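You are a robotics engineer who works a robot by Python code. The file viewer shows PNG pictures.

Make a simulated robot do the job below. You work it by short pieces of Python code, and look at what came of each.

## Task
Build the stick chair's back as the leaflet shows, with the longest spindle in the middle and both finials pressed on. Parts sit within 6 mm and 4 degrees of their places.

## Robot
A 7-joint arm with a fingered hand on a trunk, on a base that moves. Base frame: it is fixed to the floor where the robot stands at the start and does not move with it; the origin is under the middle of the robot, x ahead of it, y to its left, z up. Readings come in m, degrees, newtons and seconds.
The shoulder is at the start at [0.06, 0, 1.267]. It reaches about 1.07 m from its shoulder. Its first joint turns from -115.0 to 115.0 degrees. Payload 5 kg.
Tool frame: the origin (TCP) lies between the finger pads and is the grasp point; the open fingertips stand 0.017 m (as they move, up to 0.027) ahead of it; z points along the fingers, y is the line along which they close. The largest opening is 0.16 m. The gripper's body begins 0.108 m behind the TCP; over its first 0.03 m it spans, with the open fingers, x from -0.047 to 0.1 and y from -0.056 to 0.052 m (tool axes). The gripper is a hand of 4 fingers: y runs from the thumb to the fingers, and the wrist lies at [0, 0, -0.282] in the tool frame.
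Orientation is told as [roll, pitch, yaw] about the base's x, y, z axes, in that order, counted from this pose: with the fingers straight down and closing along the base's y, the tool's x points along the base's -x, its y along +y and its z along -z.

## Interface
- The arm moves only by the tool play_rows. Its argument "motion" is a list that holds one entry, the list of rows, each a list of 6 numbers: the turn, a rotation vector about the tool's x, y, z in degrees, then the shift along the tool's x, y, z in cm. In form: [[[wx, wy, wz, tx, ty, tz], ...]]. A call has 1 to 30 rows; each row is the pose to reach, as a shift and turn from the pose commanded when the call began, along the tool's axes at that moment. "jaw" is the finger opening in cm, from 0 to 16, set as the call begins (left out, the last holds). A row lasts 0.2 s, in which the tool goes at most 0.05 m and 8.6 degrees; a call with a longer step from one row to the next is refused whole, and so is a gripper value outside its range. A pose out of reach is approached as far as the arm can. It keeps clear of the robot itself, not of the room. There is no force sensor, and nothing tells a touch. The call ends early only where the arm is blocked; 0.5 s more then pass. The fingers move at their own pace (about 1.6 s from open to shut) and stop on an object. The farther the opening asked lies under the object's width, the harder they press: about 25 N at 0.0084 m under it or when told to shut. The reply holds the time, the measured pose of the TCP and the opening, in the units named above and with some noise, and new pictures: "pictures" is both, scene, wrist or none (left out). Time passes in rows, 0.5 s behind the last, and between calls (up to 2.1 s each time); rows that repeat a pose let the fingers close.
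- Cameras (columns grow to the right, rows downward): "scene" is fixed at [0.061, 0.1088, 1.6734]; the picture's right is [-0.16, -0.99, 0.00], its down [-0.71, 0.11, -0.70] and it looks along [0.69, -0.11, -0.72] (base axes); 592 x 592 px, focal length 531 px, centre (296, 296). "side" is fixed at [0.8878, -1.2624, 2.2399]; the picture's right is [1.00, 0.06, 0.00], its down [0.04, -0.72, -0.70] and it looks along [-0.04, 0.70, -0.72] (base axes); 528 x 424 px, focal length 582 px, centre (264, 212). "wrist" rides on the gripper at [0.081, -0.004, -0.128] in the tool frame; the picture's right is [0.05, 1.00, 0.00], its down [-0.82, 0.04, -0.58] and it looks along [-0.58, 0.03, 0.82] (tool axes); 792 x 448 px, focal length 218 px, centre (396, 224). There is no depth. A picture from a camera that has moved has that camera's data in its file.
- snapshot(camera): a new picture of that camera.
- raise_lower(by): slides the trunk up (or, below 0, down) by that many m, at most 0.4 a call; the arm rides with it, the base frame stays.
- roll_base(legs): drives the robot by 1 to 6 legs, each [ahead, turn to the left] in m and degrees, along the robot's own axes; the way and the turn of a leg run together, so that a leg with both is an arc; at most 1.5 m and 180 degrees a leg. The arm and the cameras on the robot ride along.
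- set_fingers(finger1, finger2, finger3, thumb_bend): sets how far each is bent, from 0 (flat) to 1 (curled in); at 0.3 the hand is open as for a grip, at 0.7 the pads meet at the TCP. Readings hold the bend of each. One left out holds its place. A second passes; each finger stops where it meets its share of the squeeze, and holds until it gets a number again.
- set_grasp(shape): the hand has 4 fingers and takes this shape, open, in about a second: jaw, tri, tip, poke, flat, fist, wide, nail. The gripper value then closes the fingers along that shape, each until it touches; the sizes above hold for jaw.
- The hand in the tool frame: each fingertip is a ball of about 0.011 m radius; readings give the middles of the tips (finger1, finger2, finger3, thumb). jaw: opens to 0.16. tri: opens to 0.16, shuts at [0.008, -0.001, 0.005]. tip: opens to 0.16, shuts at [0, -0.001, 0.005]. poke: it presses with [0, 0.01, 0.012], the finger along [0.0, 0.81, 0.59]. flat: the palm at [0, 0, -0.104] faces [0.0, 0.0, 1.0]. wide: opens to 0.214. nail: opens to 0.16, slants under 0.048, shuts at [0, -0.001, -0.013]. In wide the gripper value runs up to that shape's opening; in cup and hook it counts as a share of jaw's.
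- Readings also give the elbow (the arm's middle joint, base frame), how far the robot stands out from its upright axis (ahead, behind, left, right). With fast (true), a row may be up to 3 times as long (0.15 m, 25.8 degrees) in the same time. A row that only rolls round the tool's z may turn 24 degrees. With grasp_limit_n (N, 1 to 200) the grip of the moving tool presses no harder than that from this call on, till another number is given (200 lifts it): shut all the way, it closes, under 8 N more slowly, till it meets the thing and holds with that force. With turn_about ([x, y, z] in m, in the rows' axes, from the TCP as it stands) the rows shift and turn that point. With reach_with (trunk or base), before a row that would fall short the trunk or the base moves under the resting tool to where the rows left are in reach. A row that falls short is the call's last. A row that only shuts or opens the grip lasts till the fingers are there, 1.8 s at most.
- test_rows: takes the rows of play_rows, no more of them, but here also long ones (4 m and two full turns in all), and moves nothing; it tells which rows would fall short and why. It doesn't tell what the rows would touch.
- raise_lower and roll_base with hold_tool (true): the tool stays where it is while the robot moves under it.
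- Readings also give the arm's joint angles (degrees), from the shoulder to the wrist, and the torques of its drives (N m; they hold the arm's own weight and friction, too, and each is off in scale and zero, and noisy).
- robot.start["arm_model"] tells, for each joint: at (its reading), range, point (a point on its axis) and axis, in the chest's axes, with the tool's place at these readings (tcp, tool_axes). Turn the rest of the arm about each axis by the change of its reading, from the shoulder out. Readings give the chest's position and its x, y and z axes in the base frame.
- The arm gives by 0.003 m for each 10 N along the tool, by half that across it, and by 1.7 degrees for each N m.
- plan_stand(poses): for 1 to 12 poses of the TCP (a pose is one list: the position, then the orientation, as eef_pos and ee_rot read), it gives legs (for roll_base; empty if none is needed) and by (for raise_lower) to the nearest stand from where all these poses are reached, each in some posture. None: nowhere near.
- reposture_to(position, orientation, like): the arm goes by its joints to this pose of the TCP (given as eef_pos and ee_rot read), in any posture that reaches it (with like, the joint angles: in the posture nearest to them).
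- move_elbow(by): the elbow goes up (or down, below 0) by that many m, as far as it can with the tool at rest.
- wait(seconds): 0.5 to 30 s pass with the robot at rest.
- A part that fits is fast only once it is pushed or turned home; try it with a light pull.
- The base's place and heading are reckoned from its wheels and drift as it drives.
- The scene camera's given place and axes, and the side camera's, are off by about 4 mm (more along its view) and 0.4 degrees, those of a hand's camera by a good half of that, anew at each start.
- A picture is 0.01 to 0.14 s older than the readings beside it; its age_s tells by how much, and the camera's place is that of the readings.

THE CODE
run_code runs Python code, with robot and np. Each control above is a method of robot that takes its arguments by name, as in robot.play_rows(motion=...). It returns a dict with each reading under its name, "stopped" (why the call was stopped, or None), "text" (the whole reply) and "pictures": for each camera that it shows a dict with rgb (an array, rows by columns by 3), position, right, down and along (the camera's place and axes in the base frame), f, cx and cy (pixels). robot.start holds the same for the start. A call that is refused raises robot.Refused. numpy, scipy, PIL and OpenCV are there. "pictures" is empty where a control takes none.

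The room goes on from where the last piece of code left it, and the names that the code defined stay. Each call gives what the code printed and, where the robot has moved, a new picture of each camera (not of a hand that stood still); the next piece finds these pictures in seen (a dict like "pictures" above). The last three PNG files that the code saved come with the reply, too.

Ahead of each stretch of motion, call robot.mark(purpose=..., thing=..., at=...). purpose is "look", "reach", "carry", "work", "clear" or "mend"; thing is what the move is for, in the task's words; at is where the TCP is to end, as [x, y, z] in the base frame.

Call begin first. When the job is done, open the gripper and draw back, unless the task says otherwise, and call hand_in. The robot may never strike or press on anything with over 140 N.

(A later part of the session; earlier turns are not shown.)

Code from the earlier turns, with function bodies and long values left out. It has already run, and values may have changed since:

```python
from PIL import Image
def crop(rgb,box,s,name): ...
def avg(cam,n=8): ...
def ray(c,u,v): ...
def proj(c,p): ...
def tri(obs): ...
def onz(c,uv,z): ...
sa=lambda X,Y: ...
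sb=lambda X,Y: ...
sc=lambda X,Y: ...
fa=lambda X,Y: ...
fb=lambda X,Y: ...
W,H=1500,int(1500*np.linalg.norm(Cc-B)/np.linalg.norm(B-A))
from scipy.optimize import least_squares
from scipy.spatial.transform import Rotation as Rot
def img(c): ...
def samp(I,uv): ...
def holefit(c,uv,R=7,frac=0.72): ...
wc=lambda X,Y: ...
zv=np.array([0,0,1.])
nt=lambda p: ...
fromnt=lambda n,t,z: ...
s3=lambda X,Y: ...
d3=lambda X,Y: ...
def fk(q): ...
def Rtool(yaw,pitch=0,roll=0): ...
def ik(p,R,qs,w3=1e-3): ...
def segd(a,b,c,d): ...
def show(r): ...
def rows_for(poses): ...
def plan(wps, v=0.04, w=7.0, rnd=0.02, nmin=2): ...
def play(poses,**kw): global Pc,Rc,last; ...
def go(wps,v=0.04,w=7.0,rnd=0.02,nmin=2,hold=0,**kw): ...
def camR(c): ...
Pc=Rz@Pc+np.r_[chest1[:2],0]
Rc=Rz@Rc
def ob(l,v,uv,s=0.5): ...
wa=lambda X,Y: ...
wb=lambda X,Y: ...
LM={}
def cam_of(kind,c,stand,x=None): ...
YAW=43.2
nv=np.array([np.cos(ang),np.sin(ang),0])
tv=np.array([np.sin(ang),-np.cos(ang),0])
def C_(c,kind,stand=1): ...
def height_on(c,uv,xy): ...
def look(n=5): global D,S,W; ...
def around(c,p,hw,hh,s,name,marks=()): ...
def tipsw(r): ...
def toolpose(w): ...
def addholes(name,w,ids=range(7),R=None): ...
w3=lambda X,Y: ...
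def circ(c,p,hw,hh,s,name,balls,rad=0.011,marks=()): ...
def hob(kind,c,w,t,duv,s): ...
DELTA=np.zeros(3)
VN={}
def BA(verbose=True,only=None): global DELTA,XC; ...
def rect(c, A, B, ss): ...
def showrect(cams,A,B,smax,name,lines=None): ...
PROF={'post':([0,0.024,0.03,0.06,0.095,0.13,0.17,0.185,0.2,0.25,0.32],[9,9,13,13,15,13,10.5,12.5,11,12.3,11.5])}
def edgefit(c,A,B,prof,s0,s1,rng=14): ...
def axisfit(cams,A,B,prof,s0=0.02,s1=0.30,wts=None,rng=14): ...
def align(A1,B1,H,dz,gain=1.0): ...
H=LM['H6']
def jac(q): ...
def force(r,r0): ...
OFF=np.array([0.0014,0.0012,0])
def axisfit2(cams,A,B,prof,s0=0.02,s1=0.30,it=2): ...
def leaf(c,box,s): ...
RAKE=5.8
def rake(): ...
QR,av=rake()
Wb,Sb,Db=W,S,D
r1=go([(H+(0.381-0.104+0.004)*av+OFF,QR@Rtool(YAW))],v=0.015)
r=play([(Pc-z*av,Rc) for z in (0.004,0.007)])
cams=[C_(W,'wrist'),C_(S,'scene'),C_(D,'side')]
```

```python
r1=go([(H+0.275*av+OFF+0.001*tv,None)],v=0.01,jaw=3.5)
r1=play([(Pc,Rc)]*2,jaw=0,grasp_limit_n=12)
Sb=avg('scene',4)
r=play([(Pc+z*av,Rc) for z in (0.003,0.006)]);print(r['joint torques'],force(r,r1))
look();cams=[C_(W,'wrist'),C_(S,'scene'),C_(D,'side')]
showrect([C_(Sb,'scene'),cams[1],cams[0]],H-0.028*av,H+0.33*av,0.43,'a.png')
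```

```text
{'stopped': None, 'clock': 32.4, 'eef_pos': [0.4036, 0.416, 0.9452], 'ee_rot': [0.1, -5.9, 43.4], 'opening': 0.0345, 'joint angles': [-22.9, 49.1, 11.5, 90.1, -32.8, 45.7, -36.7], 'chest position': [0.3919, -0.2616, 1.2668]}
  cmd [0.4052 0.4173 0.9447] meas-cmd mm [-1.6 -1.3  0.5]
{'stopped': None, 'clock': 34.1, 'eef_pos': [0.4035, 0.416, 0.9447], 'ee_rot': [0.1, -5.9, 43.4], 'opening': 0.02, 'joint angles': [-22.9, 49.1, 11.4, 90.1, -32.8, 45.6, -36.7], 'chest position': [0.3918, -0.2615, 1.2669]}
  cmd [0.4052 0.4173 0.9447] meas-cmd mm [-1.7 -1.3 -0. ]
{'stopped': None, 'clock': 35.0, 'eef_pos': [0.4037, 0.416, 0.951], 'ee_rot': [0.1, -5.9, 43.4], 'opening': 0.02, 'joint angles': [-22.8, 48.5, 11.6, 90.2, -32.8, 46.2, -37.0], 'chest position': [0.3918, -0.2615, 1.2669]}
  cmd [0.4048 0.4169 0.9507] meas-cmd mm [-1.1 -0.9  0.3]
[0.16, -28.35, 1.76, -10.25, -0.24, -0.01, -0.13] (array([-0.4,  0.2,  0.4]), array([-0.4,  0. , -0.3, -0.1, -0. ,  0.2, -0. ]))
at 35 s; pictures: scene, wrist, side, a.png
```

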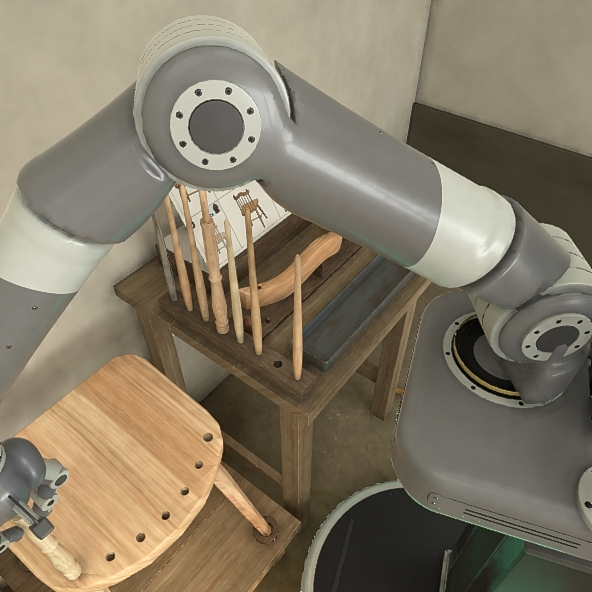

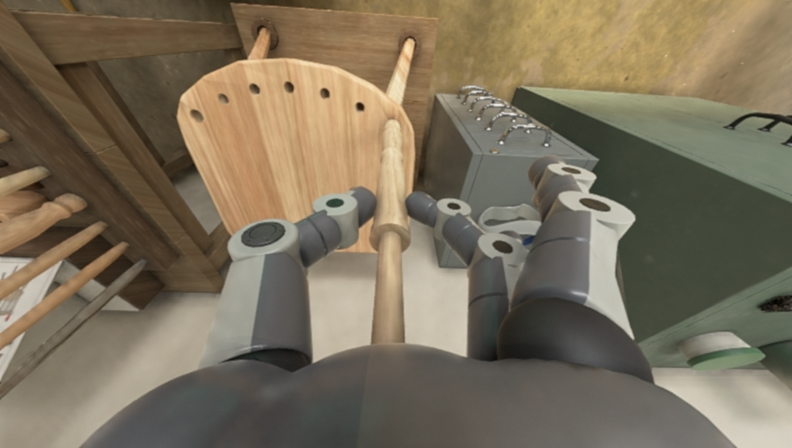

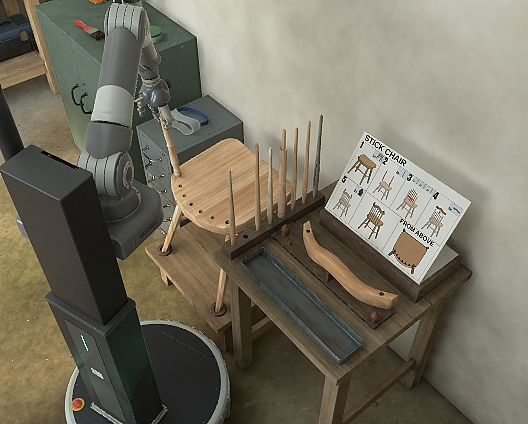

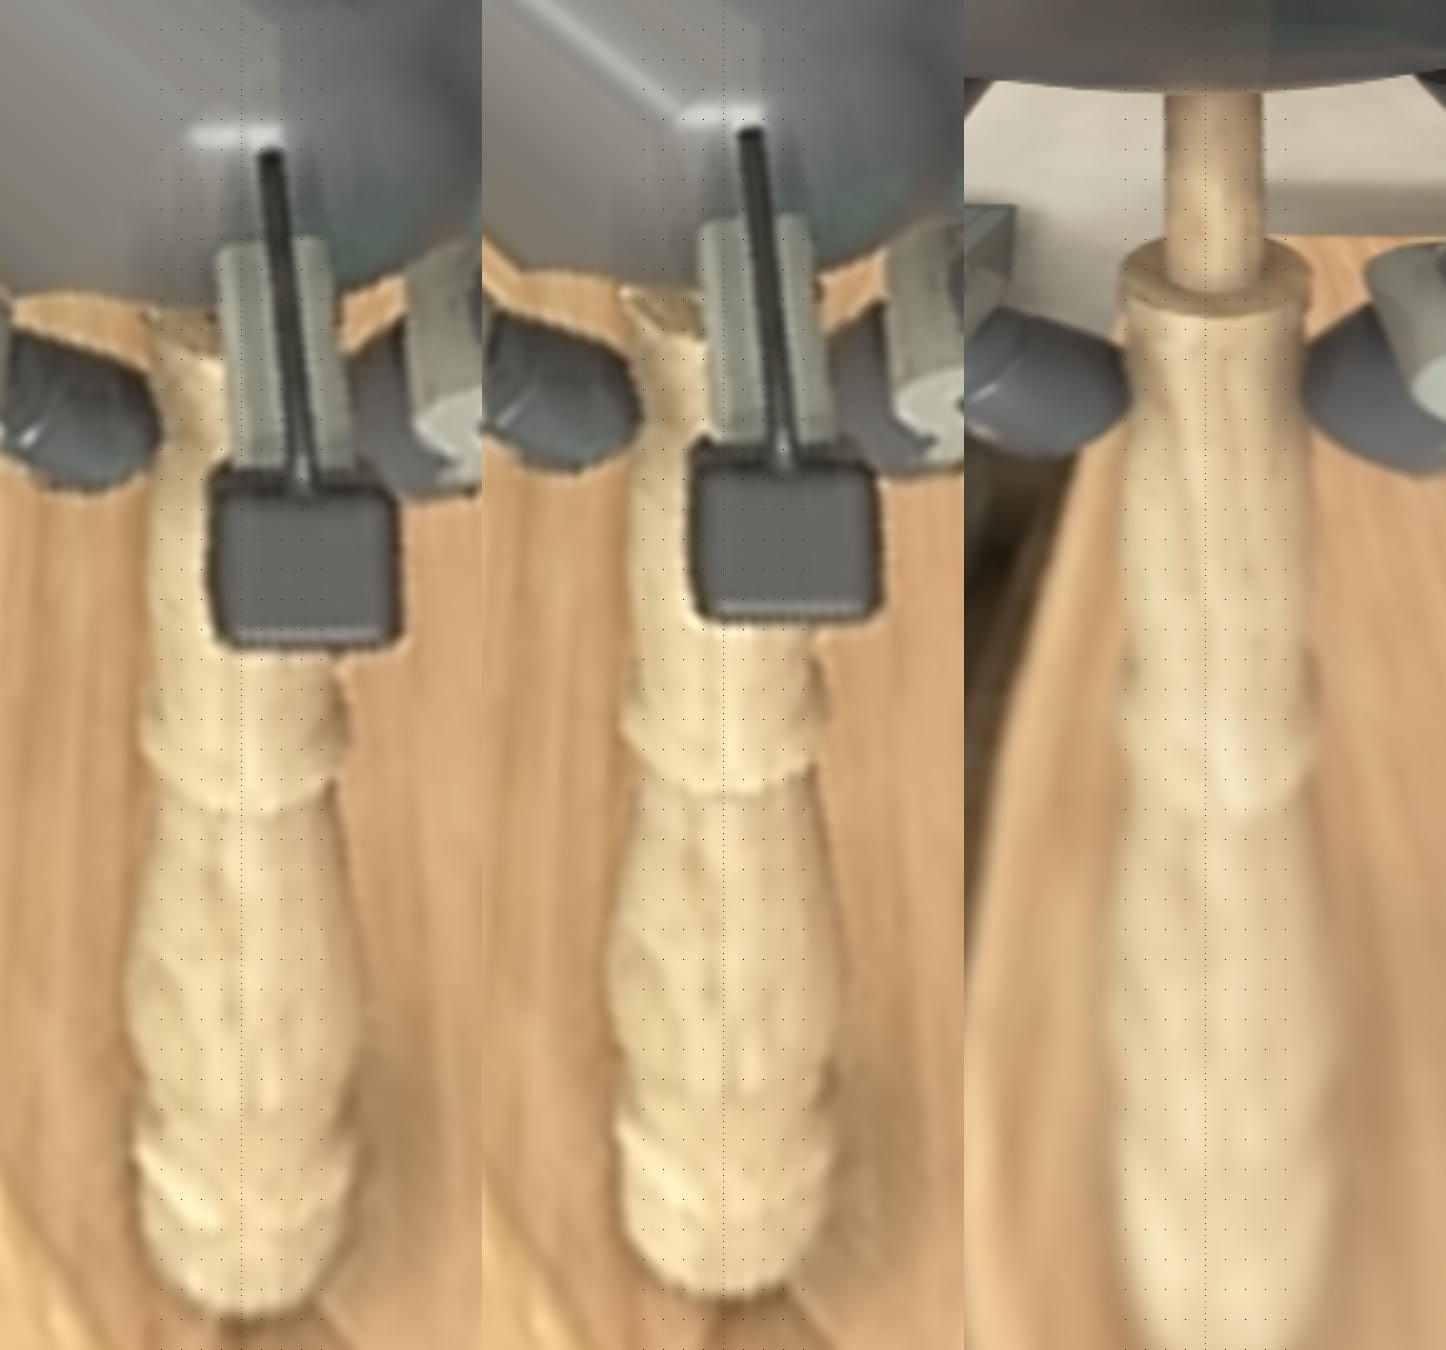

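```python
robot.mark(purpose='carry',thing='first post',at=list(Pc-0.007*av))
play([(Pc-z*av,Rc) for z in (0.004,0.007)])
robot.mark(purpose='clear',thing='first post',at=list(Pc))
play([(Pc,Rc)],jaw=4.5)
g=np.r_[LM['P1'][:2],1.112]-0.001*tv
robot.mark(purpose='reach',thing='second post',at=list(g))
r=go([(H+0.44*av,Rc),(g-0.10*tv+[0,0,0.095],Rtool(YAW)),(g+[0,0,0.095],None),(g,None)],v=0.042,rnd=0.02,jaw=4)
look();W5,S5_,D5=W,S,D;cams=[C_(W,'wrist'),C_(S,'scene'),C_(D,'side')]
p,R=toolpose(W);T=[p+R@(np.array(t)+DELTA) for t in last['fingertips']]
ax=[np.r_[LM['P1'][:2],z] for z in (1.1547,1.112,1.079)]
circ(cams[0],p,75,70,7,'a.png',T,marks=ax)
print('in hand',R.T@(LM['P1']-p)-DELTA)
A1,B1=axisfit2(cams[1:],H-0.028*av,H+0.33*av,PROF['post'],0.04,0.32,2);a=nt(B1-A1);print(nt(A1-H),nt(B1-H),np.degrees(np.arctan(a[:2]/a[2])))
```

```text
{'stopped': None, 'clock': 35.8, 'eef_pos': [0.4033, 0.4162, 0.9436], 'ee_rot': [0.1, -6.0, 43.4], 'opening': 0.0202, 'joint angles': [-22.9, 49.1, 11.4, 90.2, -32.8, 45.4, -36.6], 'chest position': [0.3919, -0.262, 1.267]}
  cmd [0.4053 0.4174 0.9437] meas-cmd mm [-2.  -1.2 -0.1]
{'stopped': None, 'clock': 37.3, 'eef_pos': [0.4042, 0.4162, 0.9442], 'ee_rot': [0.1, -5.9, 43.4], 'opening': 0.0446, 'joint angles': [-22.9, 49.2, 11.4, 90.2, -32.8, 45.4, -36.6], 'chest position': [0.3918, -0.2616, 1.2669]}
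  cmd [0.4053 0.4174 0.9437] meas-cmd mm [-1.1 -1.2  0.5]
{'stopped': None, 'clock': 41.9, 'eef_pos': [0.8497, 0.1398, 1.1104], 'ee_rot': [-0.1, 0.3, 43.4], 'opening': 0.0398, 'joint angles': [27.4, 27.7, 5.3, 98.4, -20.5, 63.5, -108.9], 'chest position': [0.3922, -0.2616, 1.2669]}
  cmd [0.851 0.141 1.112] meas-cmd mm [-1.3 -1.2 -1.6]
None origin 319 140 scale 7
in hand [-0.0011 -0.0021 -0.0466]
  cam 0 tip 0.2 top 0.0 e(n,t) [-0.01  1.  ] q 0.67 ok 1.00
  cam 1 tip -0.2 top 0.2 e(n,t) [0.92 0.38] q 0.60 ok 1.00
[ 0.0033  0.0007 -0.0279] [-0.0327  0.0018  0.3283] [-5.7803  0.162 ]
at 42 s; pictures: scene, wrist, side, a.png
```

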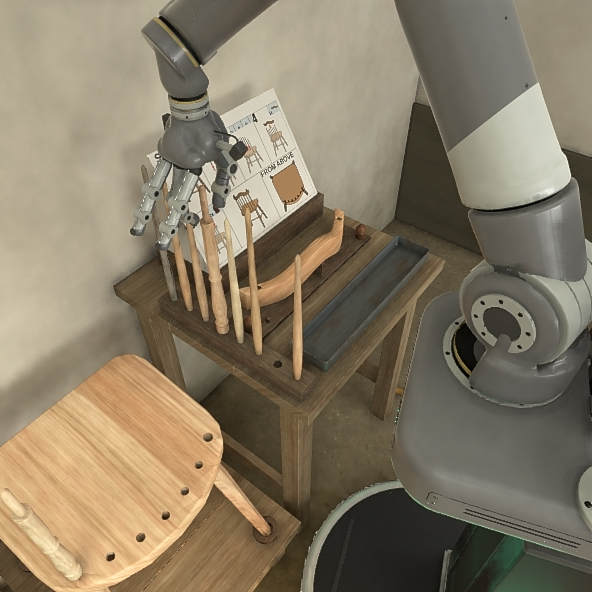

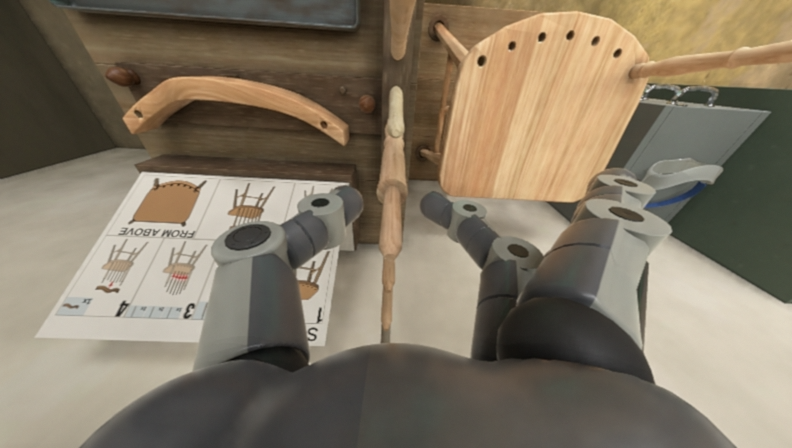

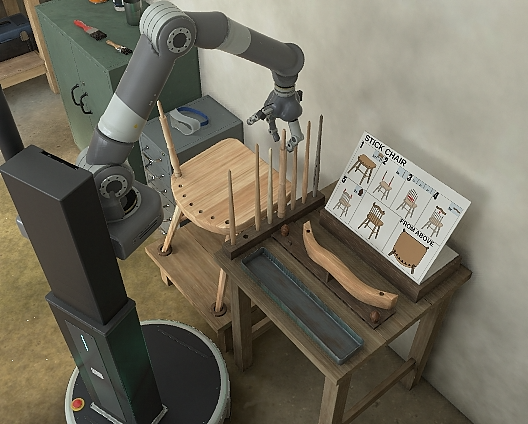

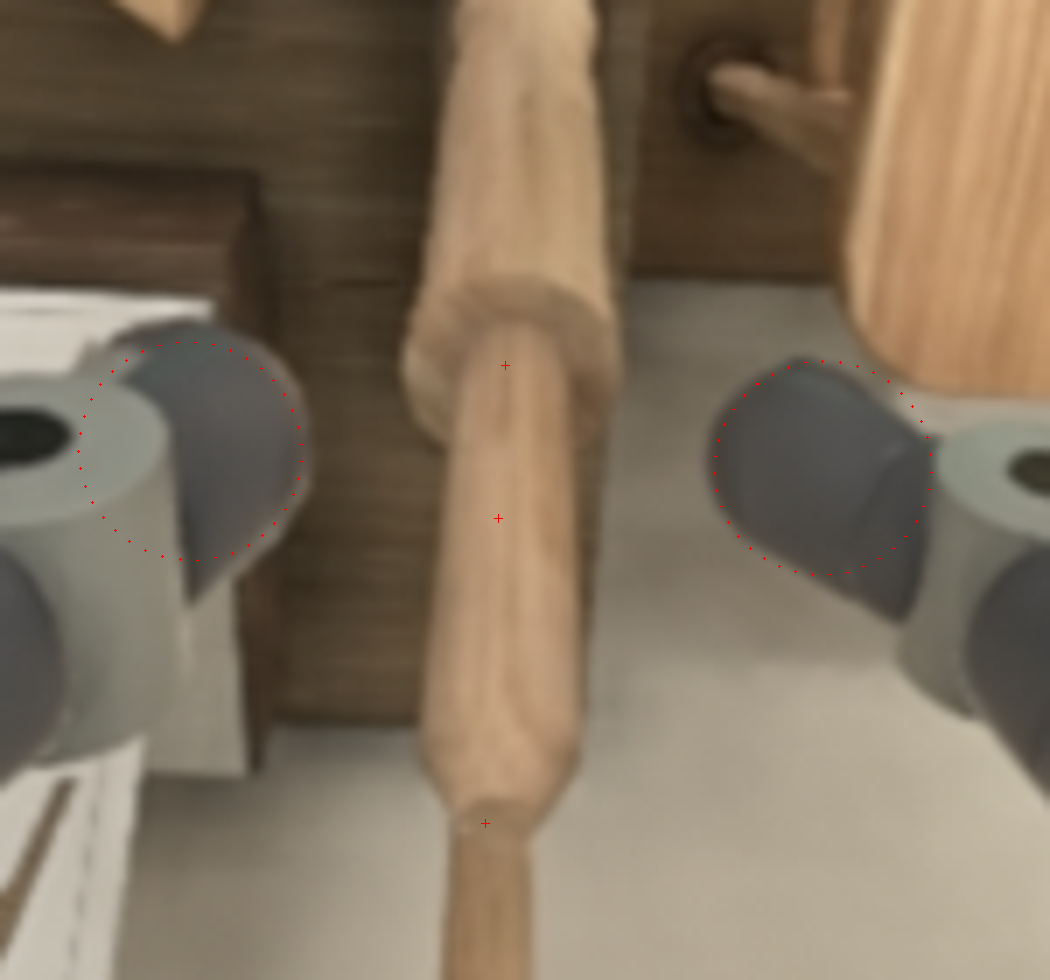

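```python
Image.fromarray(leaf(C_(W5,'wrist'),(0.4,0.05,1,1),1400)).save('c.png')
RAKE=5.2;QR,av=rake();YC=YAW-90
r=play([(Pc+0.0007*nv,Rc)]*3,jaw=0,grasp_limit_n=15)
H=LM['H0'];tgt=H+0.378*av+OFF
robot.mark(purpose='carry',thing='second post',at=list(H+0.336*av))
up=Pc+[0,0,0.055]
ps=plan([(up-[0,0,0.012],Rc),(up,Rc),(up-0.06*tv,Rtool(YAW-15)),(tgt+0.03*av,QR@Rtool(YC)),(tgt,None)],v=0.025,w=8,rnd=0.008);print(len(ps))
r=play(ps);print(r['fingertips'])
def hover(prof,L,s1=0.30):
    global cams,A1,B1
    look();cams=[C_(W,'wrist'),C_(S,'scene'),C_(D,'side')]
    p,R=toolpose(W);B=p+R@(np.array([0,-0.001,0.005])+DELTA);A=B+(L-0.005)*R[:,2]
    A1,B1=axisfit(cams,A,B,prof,s1=s1,rng=20);A1,B1=axisfit(cams,A1,B1,prof,s1=s1,rng=5)
    a=nt(B1-A1);d=A1-H;print('tip off axis mm',(1000*nt(d-av*d[2]/av[2])).round(1),'height',round(d[2]*1000,1),'lean',np.degrees(np.arctan(a[:2]/a[2])).round(2))
    showrect(cams,A1,B1,L+0.01,'a.png')
    around(cams[1],H+[0,0,0.02],40,28,14,'b.png',[H,A1])
hover(PROF['post'],0.366)
```

```text
{'stopped': None, 'clock': 44.0, 'eef_pos': [0.8496, 0.1399, 1.1106], 'ee_rot': [-0.1, 0.2, 43.4], 'opening': 0.0081, 'joint angles': [27.5, 27.7, 5.3, 98.5, -20.4, 63.4, -108.9], 'chest position': [0.3921, -0.2617, 1.2669]}
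  cmd [0.8515 0.1415 1.112 ] meas-cmd mm [-1.9 -1.6 -1.4]
17
{'stopped': None, 'clock': 47.9, 'eef_pos': [0.6271, 0.1733, 1.0482], 'ee_rot': [5.2, 0.0, -46.4], 'opening': 0.0081, 'joint angles': [-4.1, 17.0, -4.4, 127.7, -10.1, 35.4, 10.6], 'chest position': [0.392, -0.2616, 1.2669]}
  cmd [0.6283 0.1721 1.0474] meas-cmd mm [-1.2  1.2  0.8]
[[0.0298, 0.0953, 0.0035], [-0.0003, 0.0138, 0.0058], [-0.0297, 0.0956, 0.0054], [-0.0001, -0.0149, 0.0038]]
  cam 0 tip 17.2 top 0.5 e(n,t) [-1.    0.03] q 0.68 ok 1.00
  cam 1 tip 14.0 top 3.0 e(n,t) [-0.63  0.77] q 0.67 ok 1.00
  cam 2 tip -18.0 top -0.5 e(n,t) [0.87 0.48] q 0.54 ok 1.00
  cam 0 tip -1.8 top -0.5 e(n,t) [-0.99  0.11] q 0.66 ok 1.00
  cam 1 tip 1.2 top 1.5 e(n,t) [-0.61  0.79] q 0.69 ok 1.00
  cam 2 tip -1.8 top -0.5 e(n,t) [0.86 0.51] q 0.58 ok 1.00
tip off axis mm [-17.8   1.3   0. ] height 11.4 lean [-2.24  0.05]
b.png origin 167 404 scale 14
at 48 s; pictures: scene, wrist, side, c.png, a.png, b.png
```

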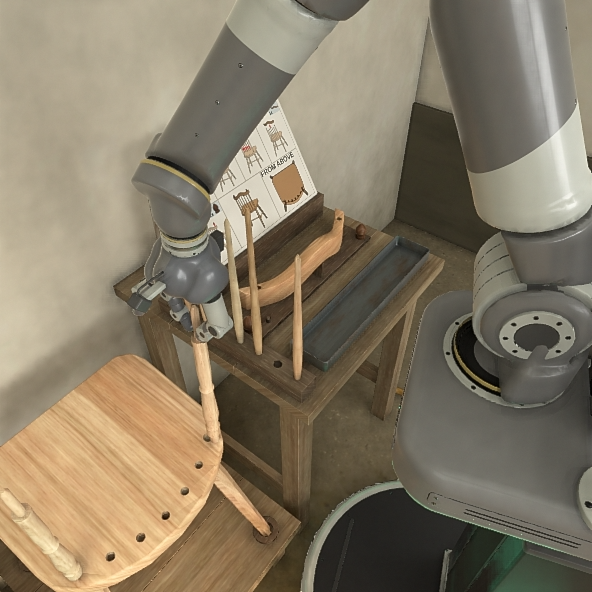

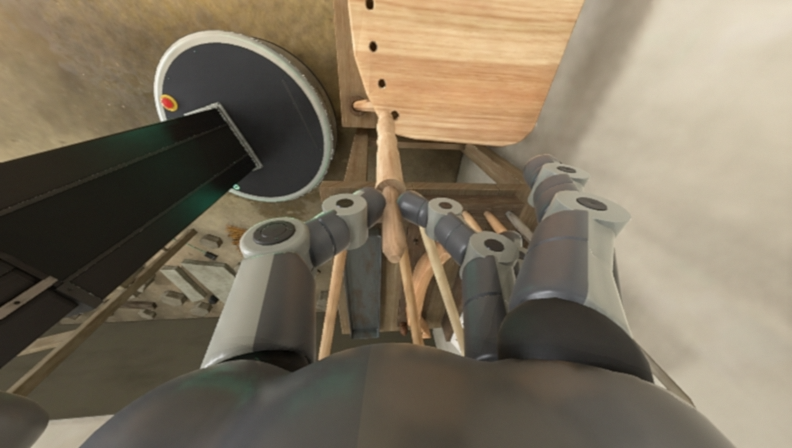

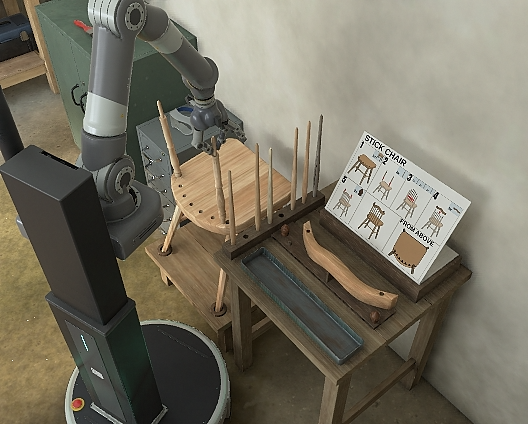

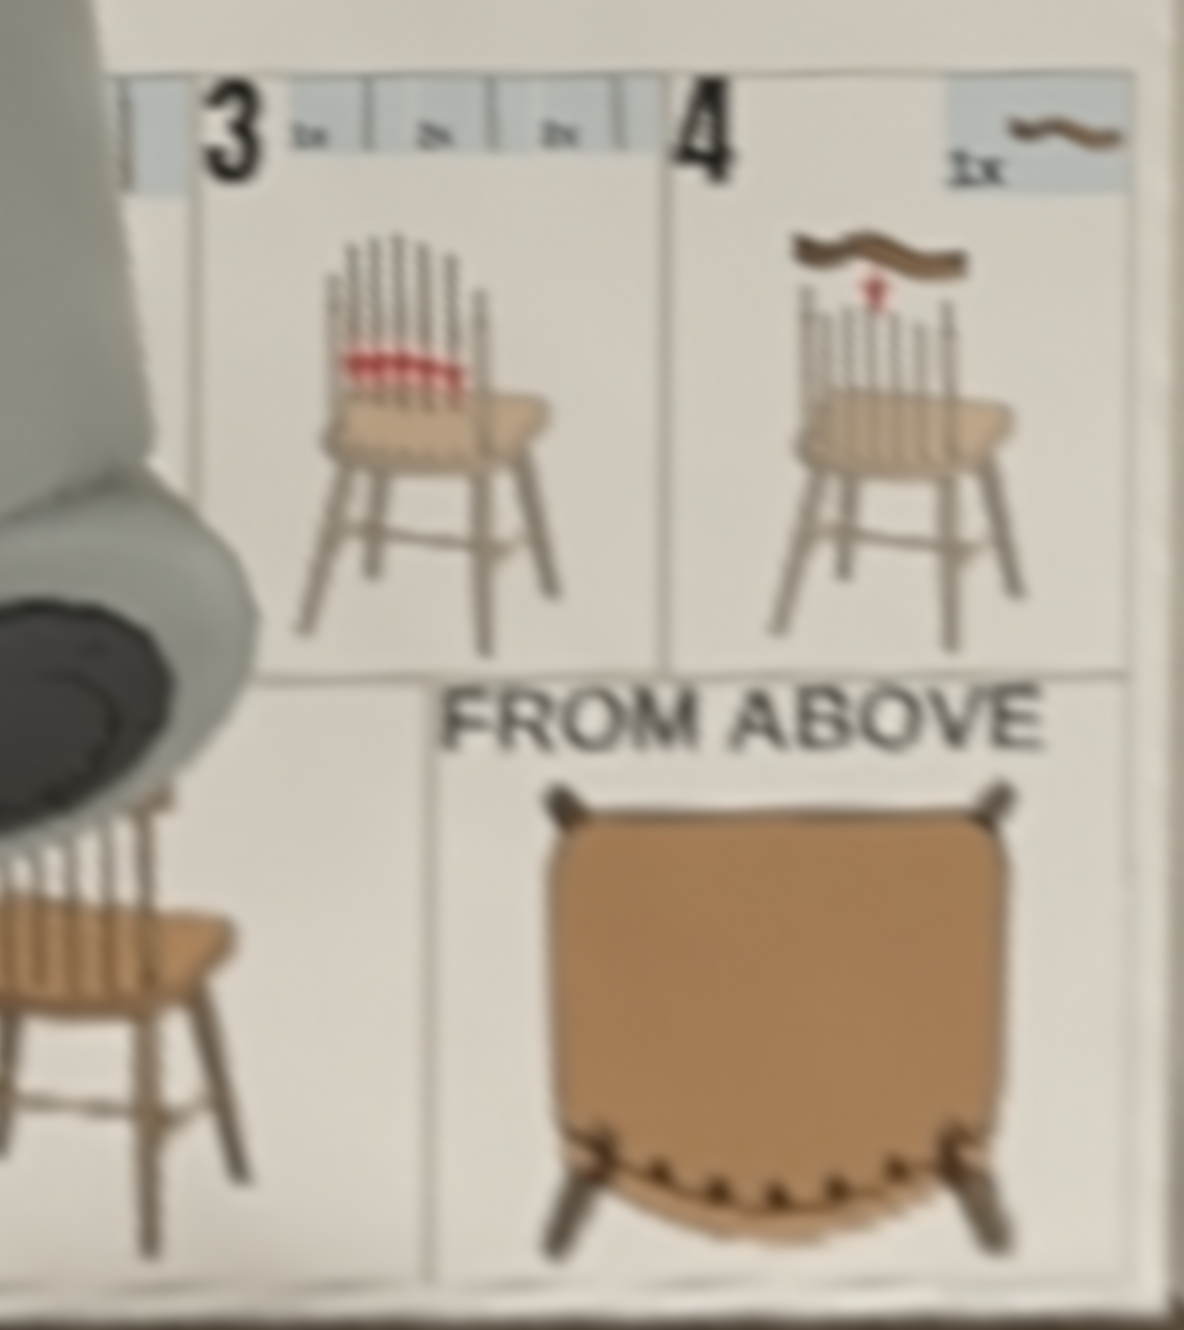

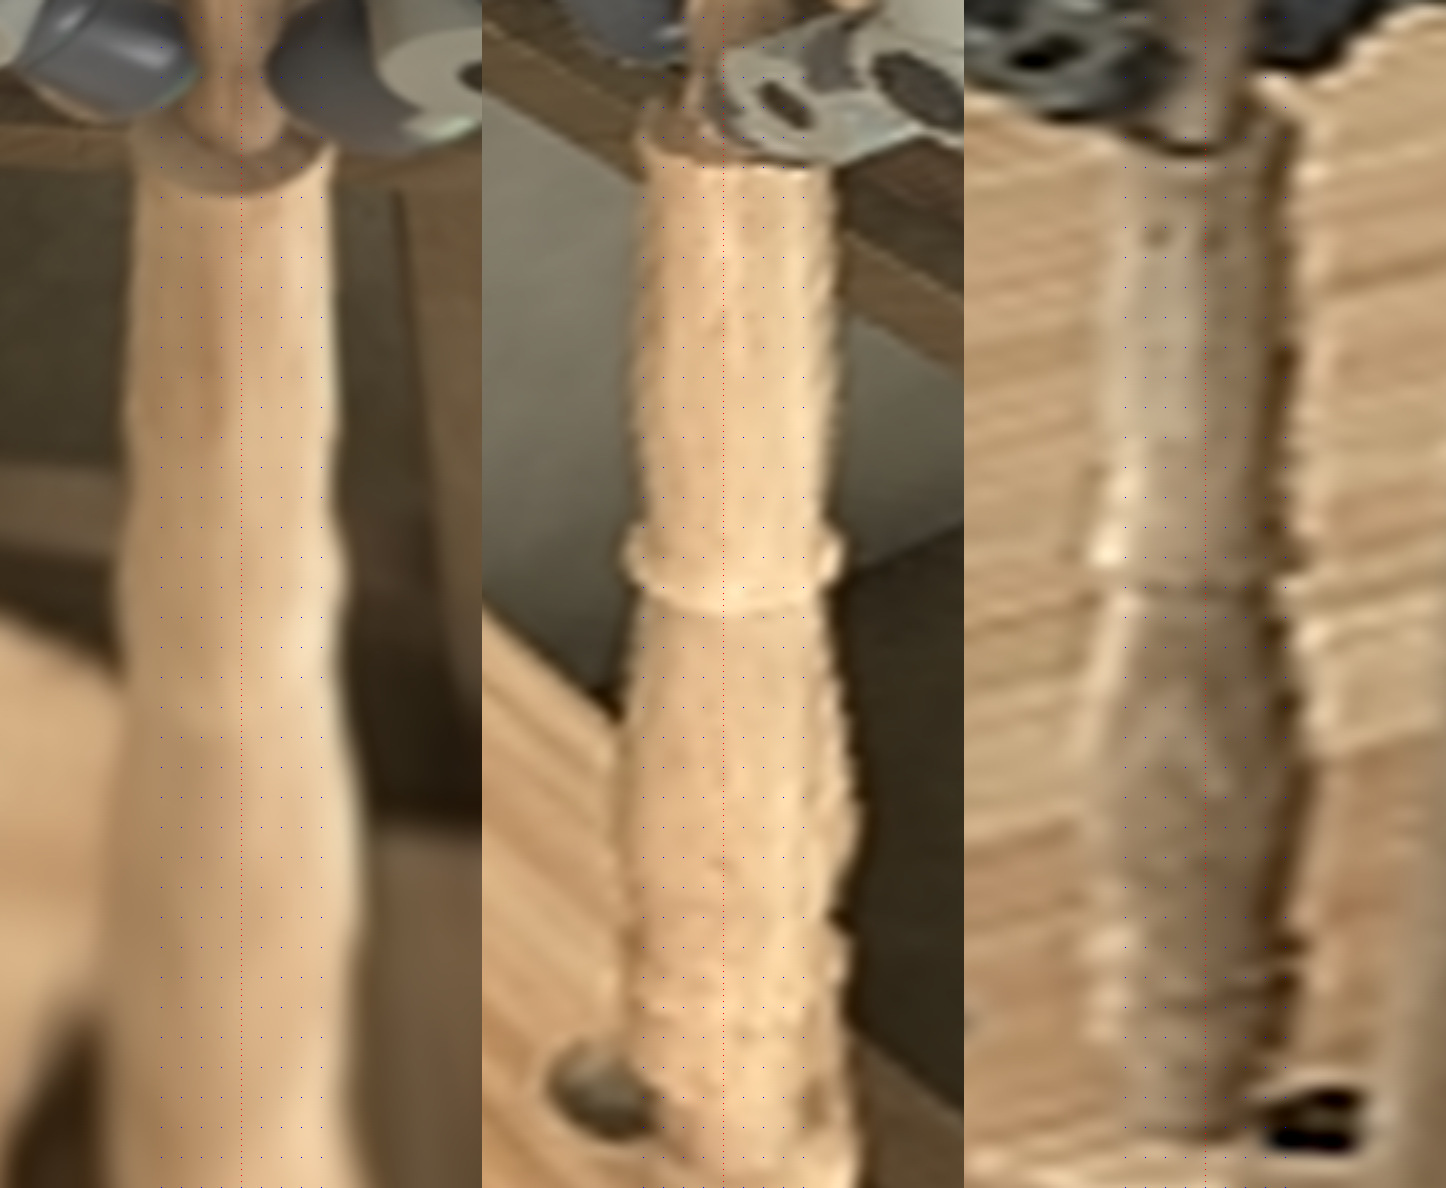

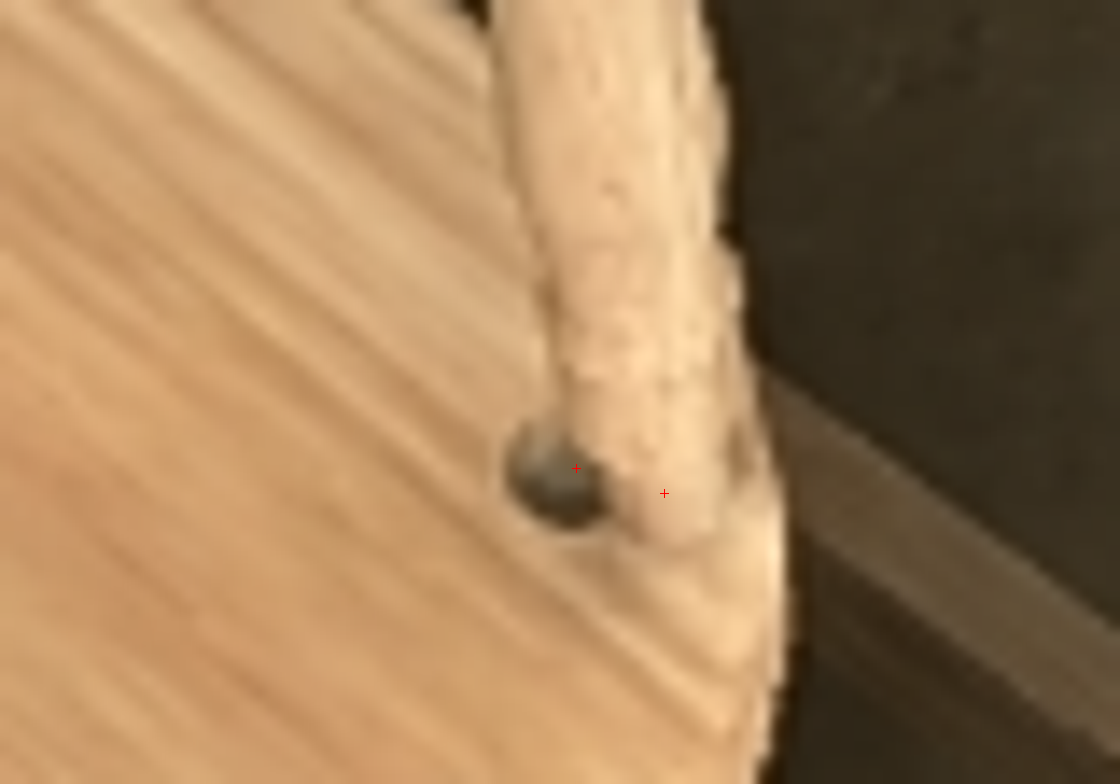

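```python
W6=W;addholes('W5',W5,range(6));addholes('W6',W6,[1,2]);
c=C_(W5,'wrist')
for n in ('RH0','RH1'):
    u=proj(c,LM[n]);uv,sz=holefit(W5,u,6);print(n,uv-u,sz);ob(n,'W5',uv,0.3)
BA(only=[f'H{i}' for i in range(7)]+['S2','S3','S4','S5','S6'])
print({k:np.round(v*1000,1) for k,v in VN.items()})
H=LM['H0']
def wfix(w,ids):
    c=C_(w,'wrist');U=[];P_=[]
    for i in ids:
        p=LM[f'H{i}'];u=proj(c,p)
        if not(8<u[0]<784 and 8<u[1]<440): continue
        rr=max(np.linalg.norm(proj(c,p+0.011*d)-u) for d in (nv,tv));uv,sz=holefit(w,u,rr+3.0)
        if np.linalg.norm(uv-u)<3.5:U.append(uv);P_.append(p)
    if not U: return c
    U=np.array(U);P_=np.array(P_)
    def mk(x):
        q=dict(c);R=camR(c)@Rot.from_rotvec(x).as_matrix();q.update(right=R[:,0],down=R[:,1],along=R[:,2]);return q
    r=least_squares(lambda x:np.r_[(proj(mk(x),P_)-U).ravel()/0.25,x/0.003],np.zeros(3),loss='soft_l1');print('  wrist fix mrad',(r.x*1000).round(1),'n',len(U),'res',np.abs(r.fun[:-3]*0.25).max().round(2));return mk(r.x)
def hover(prof,L,ids,s1=0.30,new=True,guess=None):
    global cams,A1,B1
    if new: look()
    cams=[wfix(W,ids),C_(S,'scene'),C_(D,'side')]
    p,R=toolpose(W);B=p+R@(np.array([0,-0.001,0.005])+DELTA);A=B+(L-0.005)*R[:,2]
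    if guess is not None: A,B=guess
    A1,B1=axisfit(cams,A,B,prof,s1=s1,rng=20 if guess is None else 6);A1,B1=axisfit(cams,A1,B1,prof,s1=s1,rng=5)
    a=nt(B1-A1);d=A1-H;print('tip off axis mm',(1000*nt(d-av*d[2]/av[2])).round(1),'height',round(d[2]*1000,1),'lean',np.degrees(np.arctan(a[:2]/a[2])).round(2),'in hand',(R.T@(A1-B1)*1000).round(1))
    showrect(cams,A1,B1,L+0.01,'a.png')
    around(cams[1],H+[0,0,0.02],40,28,14,'b.png',[H,A1])
hover(PROF['post'],0.366,[1,2],new=False)
```

```text
W5 0 [ 0.31 -0.69] [ 8.5 11.7]
W5 1 [-0.25 -0.14] [7.5 9.6]
W5 2 [-0.44 -0.16] [ 7.4 10.4]
W5 3 [-0.34 -0.12] [ 7.2 10.7]
W5 4 [-0.73 -0.07] [ 6.9 11.4]
W5 5 [-0.32 -0.25] [ 6.6 11. ]
W6 1 [ 1.55 -0.38] [7.7 9.2]
W6 2 [ 1.49 -0.4 ] [ 8.3 10.8]
RH0 [0.7076 0.5205] (6.593108177185059, 8.03410816192627)
RH1 [1.3876 0.4365] (5.889148235321045, 9.208001136779785)
cost 60.595491365422205 n 332
cal [ 2.4 -2.  -0.3 -0.2 -4.9 -3.3 -0.8 -1.1  0.8 -0.7  2.3  7.2  1.3  3.7  2.   1.7  5.1 -1.6  6.  -4.3 10.2 -0.9 -1.5 -0. ]
sd [2.1 2.4 1.8 1.8 2.  2.7 3.8 3.6 3.3 1.8 1.9 2.6 0.8 1.2 1.4 1.9 1.2 1.2 1.8 1.4 2.5 0.9 0.7 1.3]
[('H0', 'W4', array([ 0.46, -0.28])), ('hand', 'wrist', array([ 0.8, -1.3])), ('hand', 'wrist', array([ 0.1, -0. ])), ('hand', 'scene', array([-0.1, -0.6])), ('hand', 'scene', array([-0.2, -0.1])), ('hand', 'scene', array([0. , 0.2])), ('hand', 'side', array([0.4, 0. ])), ('hand', 'side', array([ 0.2, -0.3]))]
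H0 [0.6533 0.1947 0.671 ] [0.6095 0.3053 0.671 ] [0.6 0.5 1.8]
H1 [0.5951 0.2156 0.6701] [0.5814 0.2502 0.6701] [0.5 0.5 1.7]
H2 [0.5451 0.2442 0.6696] [0.5645 0.1951 0.6696] [0.5 0.5 1.8]
H3 [0.5032 0.2803 0.6692] [0.5588 0.1401 0.6692] [0.6 0.6 1.8]
H4 [0.4693 0.3245 0.6694] [0.5642 0.0847 0.6694] [0.6 0.6 1.8]
H5 [0.4431 0.3763 0.6702] [0.5806 0.029  0.6702] [0.6 0.6 1.8]
H6 [0.4252 0.4364 0.6708] [ 0.6087 -0.027   0.6708] [0.7 0.7 1.8]
S2 [0.9288 0.2129 1.1361] [0.8229 0.4806 1.1361] [1.9 1.4 2.1]
S3 [0.8917 0.177  1.1364] [0.7712 0.4813 1.1364] [1.7 1.3 2. ]
S4 [0.8151 0.1057 1.11  ] [0.6665 0.4809 1.11  ] [1.5 1.2 2. ]
S5 [0.777  0.0689 1.1546] [0.6136 0.4817 1.1546] [1.2 1.1 1.7]
S6 [ 0.7027 -0.002   1.1104] [0.5109 0.4825 1.1104] [0.9 0.9 1.8]
{'W0': array([ 0. , -0. ,  0. , -0.1, -0.2, -0.2]), 'W2': array([-0.6,  0. ,  0.2, -0.2, -0.3, -0.5]), 'W3': array([ 0.6,  0.1, -0.1,  0.5,  0.4, -0.1]), 'W4': array([-0. , -0.1,  0.3, -0. ,  0.2,  0.5]), 'W5': array([-0. ,  0.3, -0.3, -0.2,  0.1,  0.4]), 'W6': array([-0.1,  0. ,  0. , -0. , -0.2, -0.1])}
  wrist fix mrad [-0.1 -0.6 -0.1] n 2 res 0.08
  cam 0 tip 17.5 top 0.8 e(n,t) [-1.    0.04] q 0.68 ok 1.00
  cam 1 tip 11.5 top 1.8 e(n,t) [-0.64  0.77] q 0.69 ok 1.00
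  cam 2 tip -15.8 top 1.0 e(n,t) [0.88 0.48] q 0.55 ok 1.00
  cam 0 tip 0.2 top 0.2 e(n,t) [-0.99  0.11] q 0.66 ok 1.00
  cam 1 tip 0.8 top 0.8 e(n,t) [-0.61  0.79] q 0.70 ok 1.00
  cam 2 tip -0.5 top 0.8 e(n,t) [0.86 0.51] q 0.58 ok 1.00
tip off axis mm [-18.7   1.6   0. ] height 11.4 lean [-2.31  0.11] in hand [  1.3 -18.  359.4]
b.png origin 167 404 scale 14
at 48 s; pictures: a.png, b.png
```

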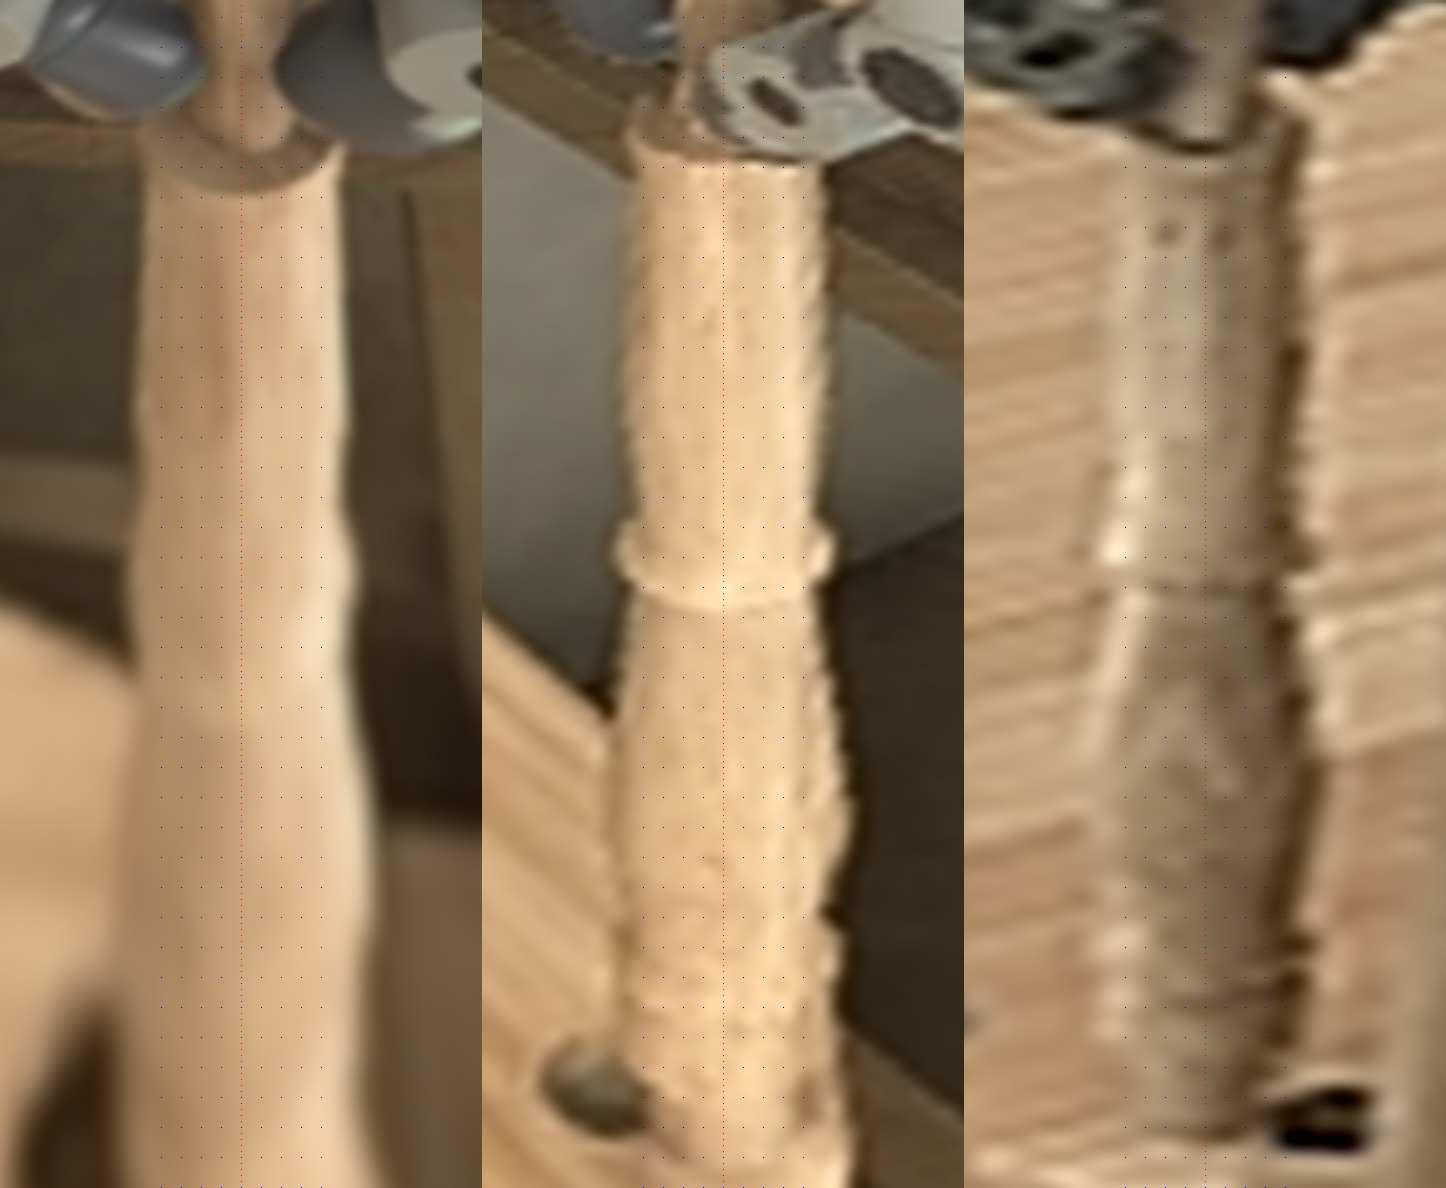

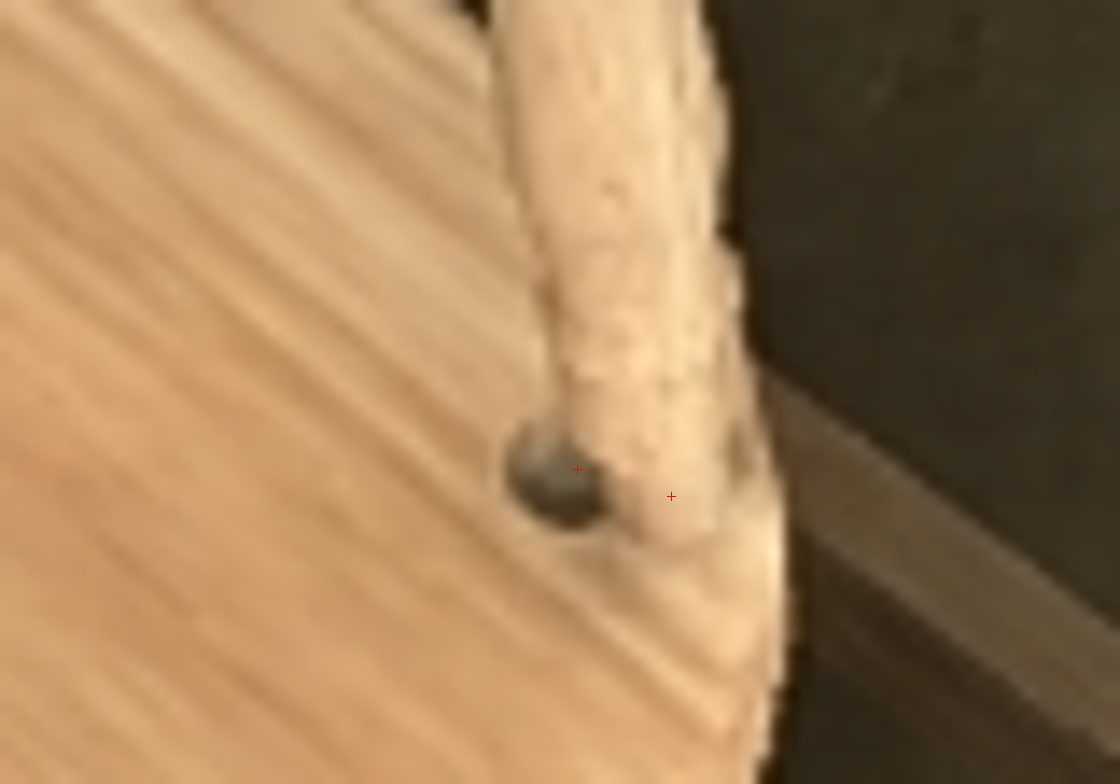

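```python
def align(h,gain=1.0):
    a=(B1-A1)/np.linalg.norm(B1-A1);w=np.cross(a,av);Q=Rot.from_rotvec(w).as_matrix();Qh=Rot.from_rotvec(w*gain).as_matrix()
    A2=B1+Q@(A1-B1);d=H+h*av-A2
    return B1+Qh@(Pc-B1)+d,Qh@Rc,A2+d,B1+d
RAKE=5.0;QR,av=rake()
p,R,A,B=align(0.006,1.35)
go([(p,R)],v=0.01,w=2,nmin=3)
hover(PROF['post'],0.366,[1,2],guess=(A,B))
```

```text
{'stopped': None, 'clock': 49.0, 'eef_pos': [0.6269, 0.175, 1.0407], 'ee_rot': [8.5, -0.3, -46.8], 'opening': 0.0081, 'joint angles': [-6.5, 16.6, -5.8, 130.2, -11.1, 29.3, 16.1], 'chest position': [0.392, -0.2614, 1.2669]}
  cmd [0.6282 0.1751 1.0409] meas-cmd mm [-1.3 -0.1 -0.2]
  wrist fix mrad [-0.4  0.6  0.7] n 2 res 0.06
  cam 0 tip 1.2 top 1.2 e(n,t) [-0.99  0.14] q 0.65 ok 1.00
  cam 1 tip -3.5 top 2.0 e(n,t) [-0.63  0.77] q 0.64 ok 1.00
  cam 2 tip -1.5 top -0.2 e(n,t) [0.87 0.48] q 0.51 ok 1.00
  cam 0 tip 1.0 top 0.8 e(n,t) [-0.99  0.13] q 0.66 ok 1.00
  cam 1 tip -0.8 top 1.0 e(n,t) [-0.64  0.76] q 0.64 ok 1.00
  cam 2 tip 0.8 top 0.5 e(n,t) [0.87 0.48] q 0.52 ok 1.00
tip off axis mm [-0.5 -4.   0. ] height 6.0 lean [-5.09  0.86] in hand [  7.  -21.4 359.2]
b.png origin 167 404 scale 14
at 49 s; pictures: scene, wrist, side, a.png, b.png
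```

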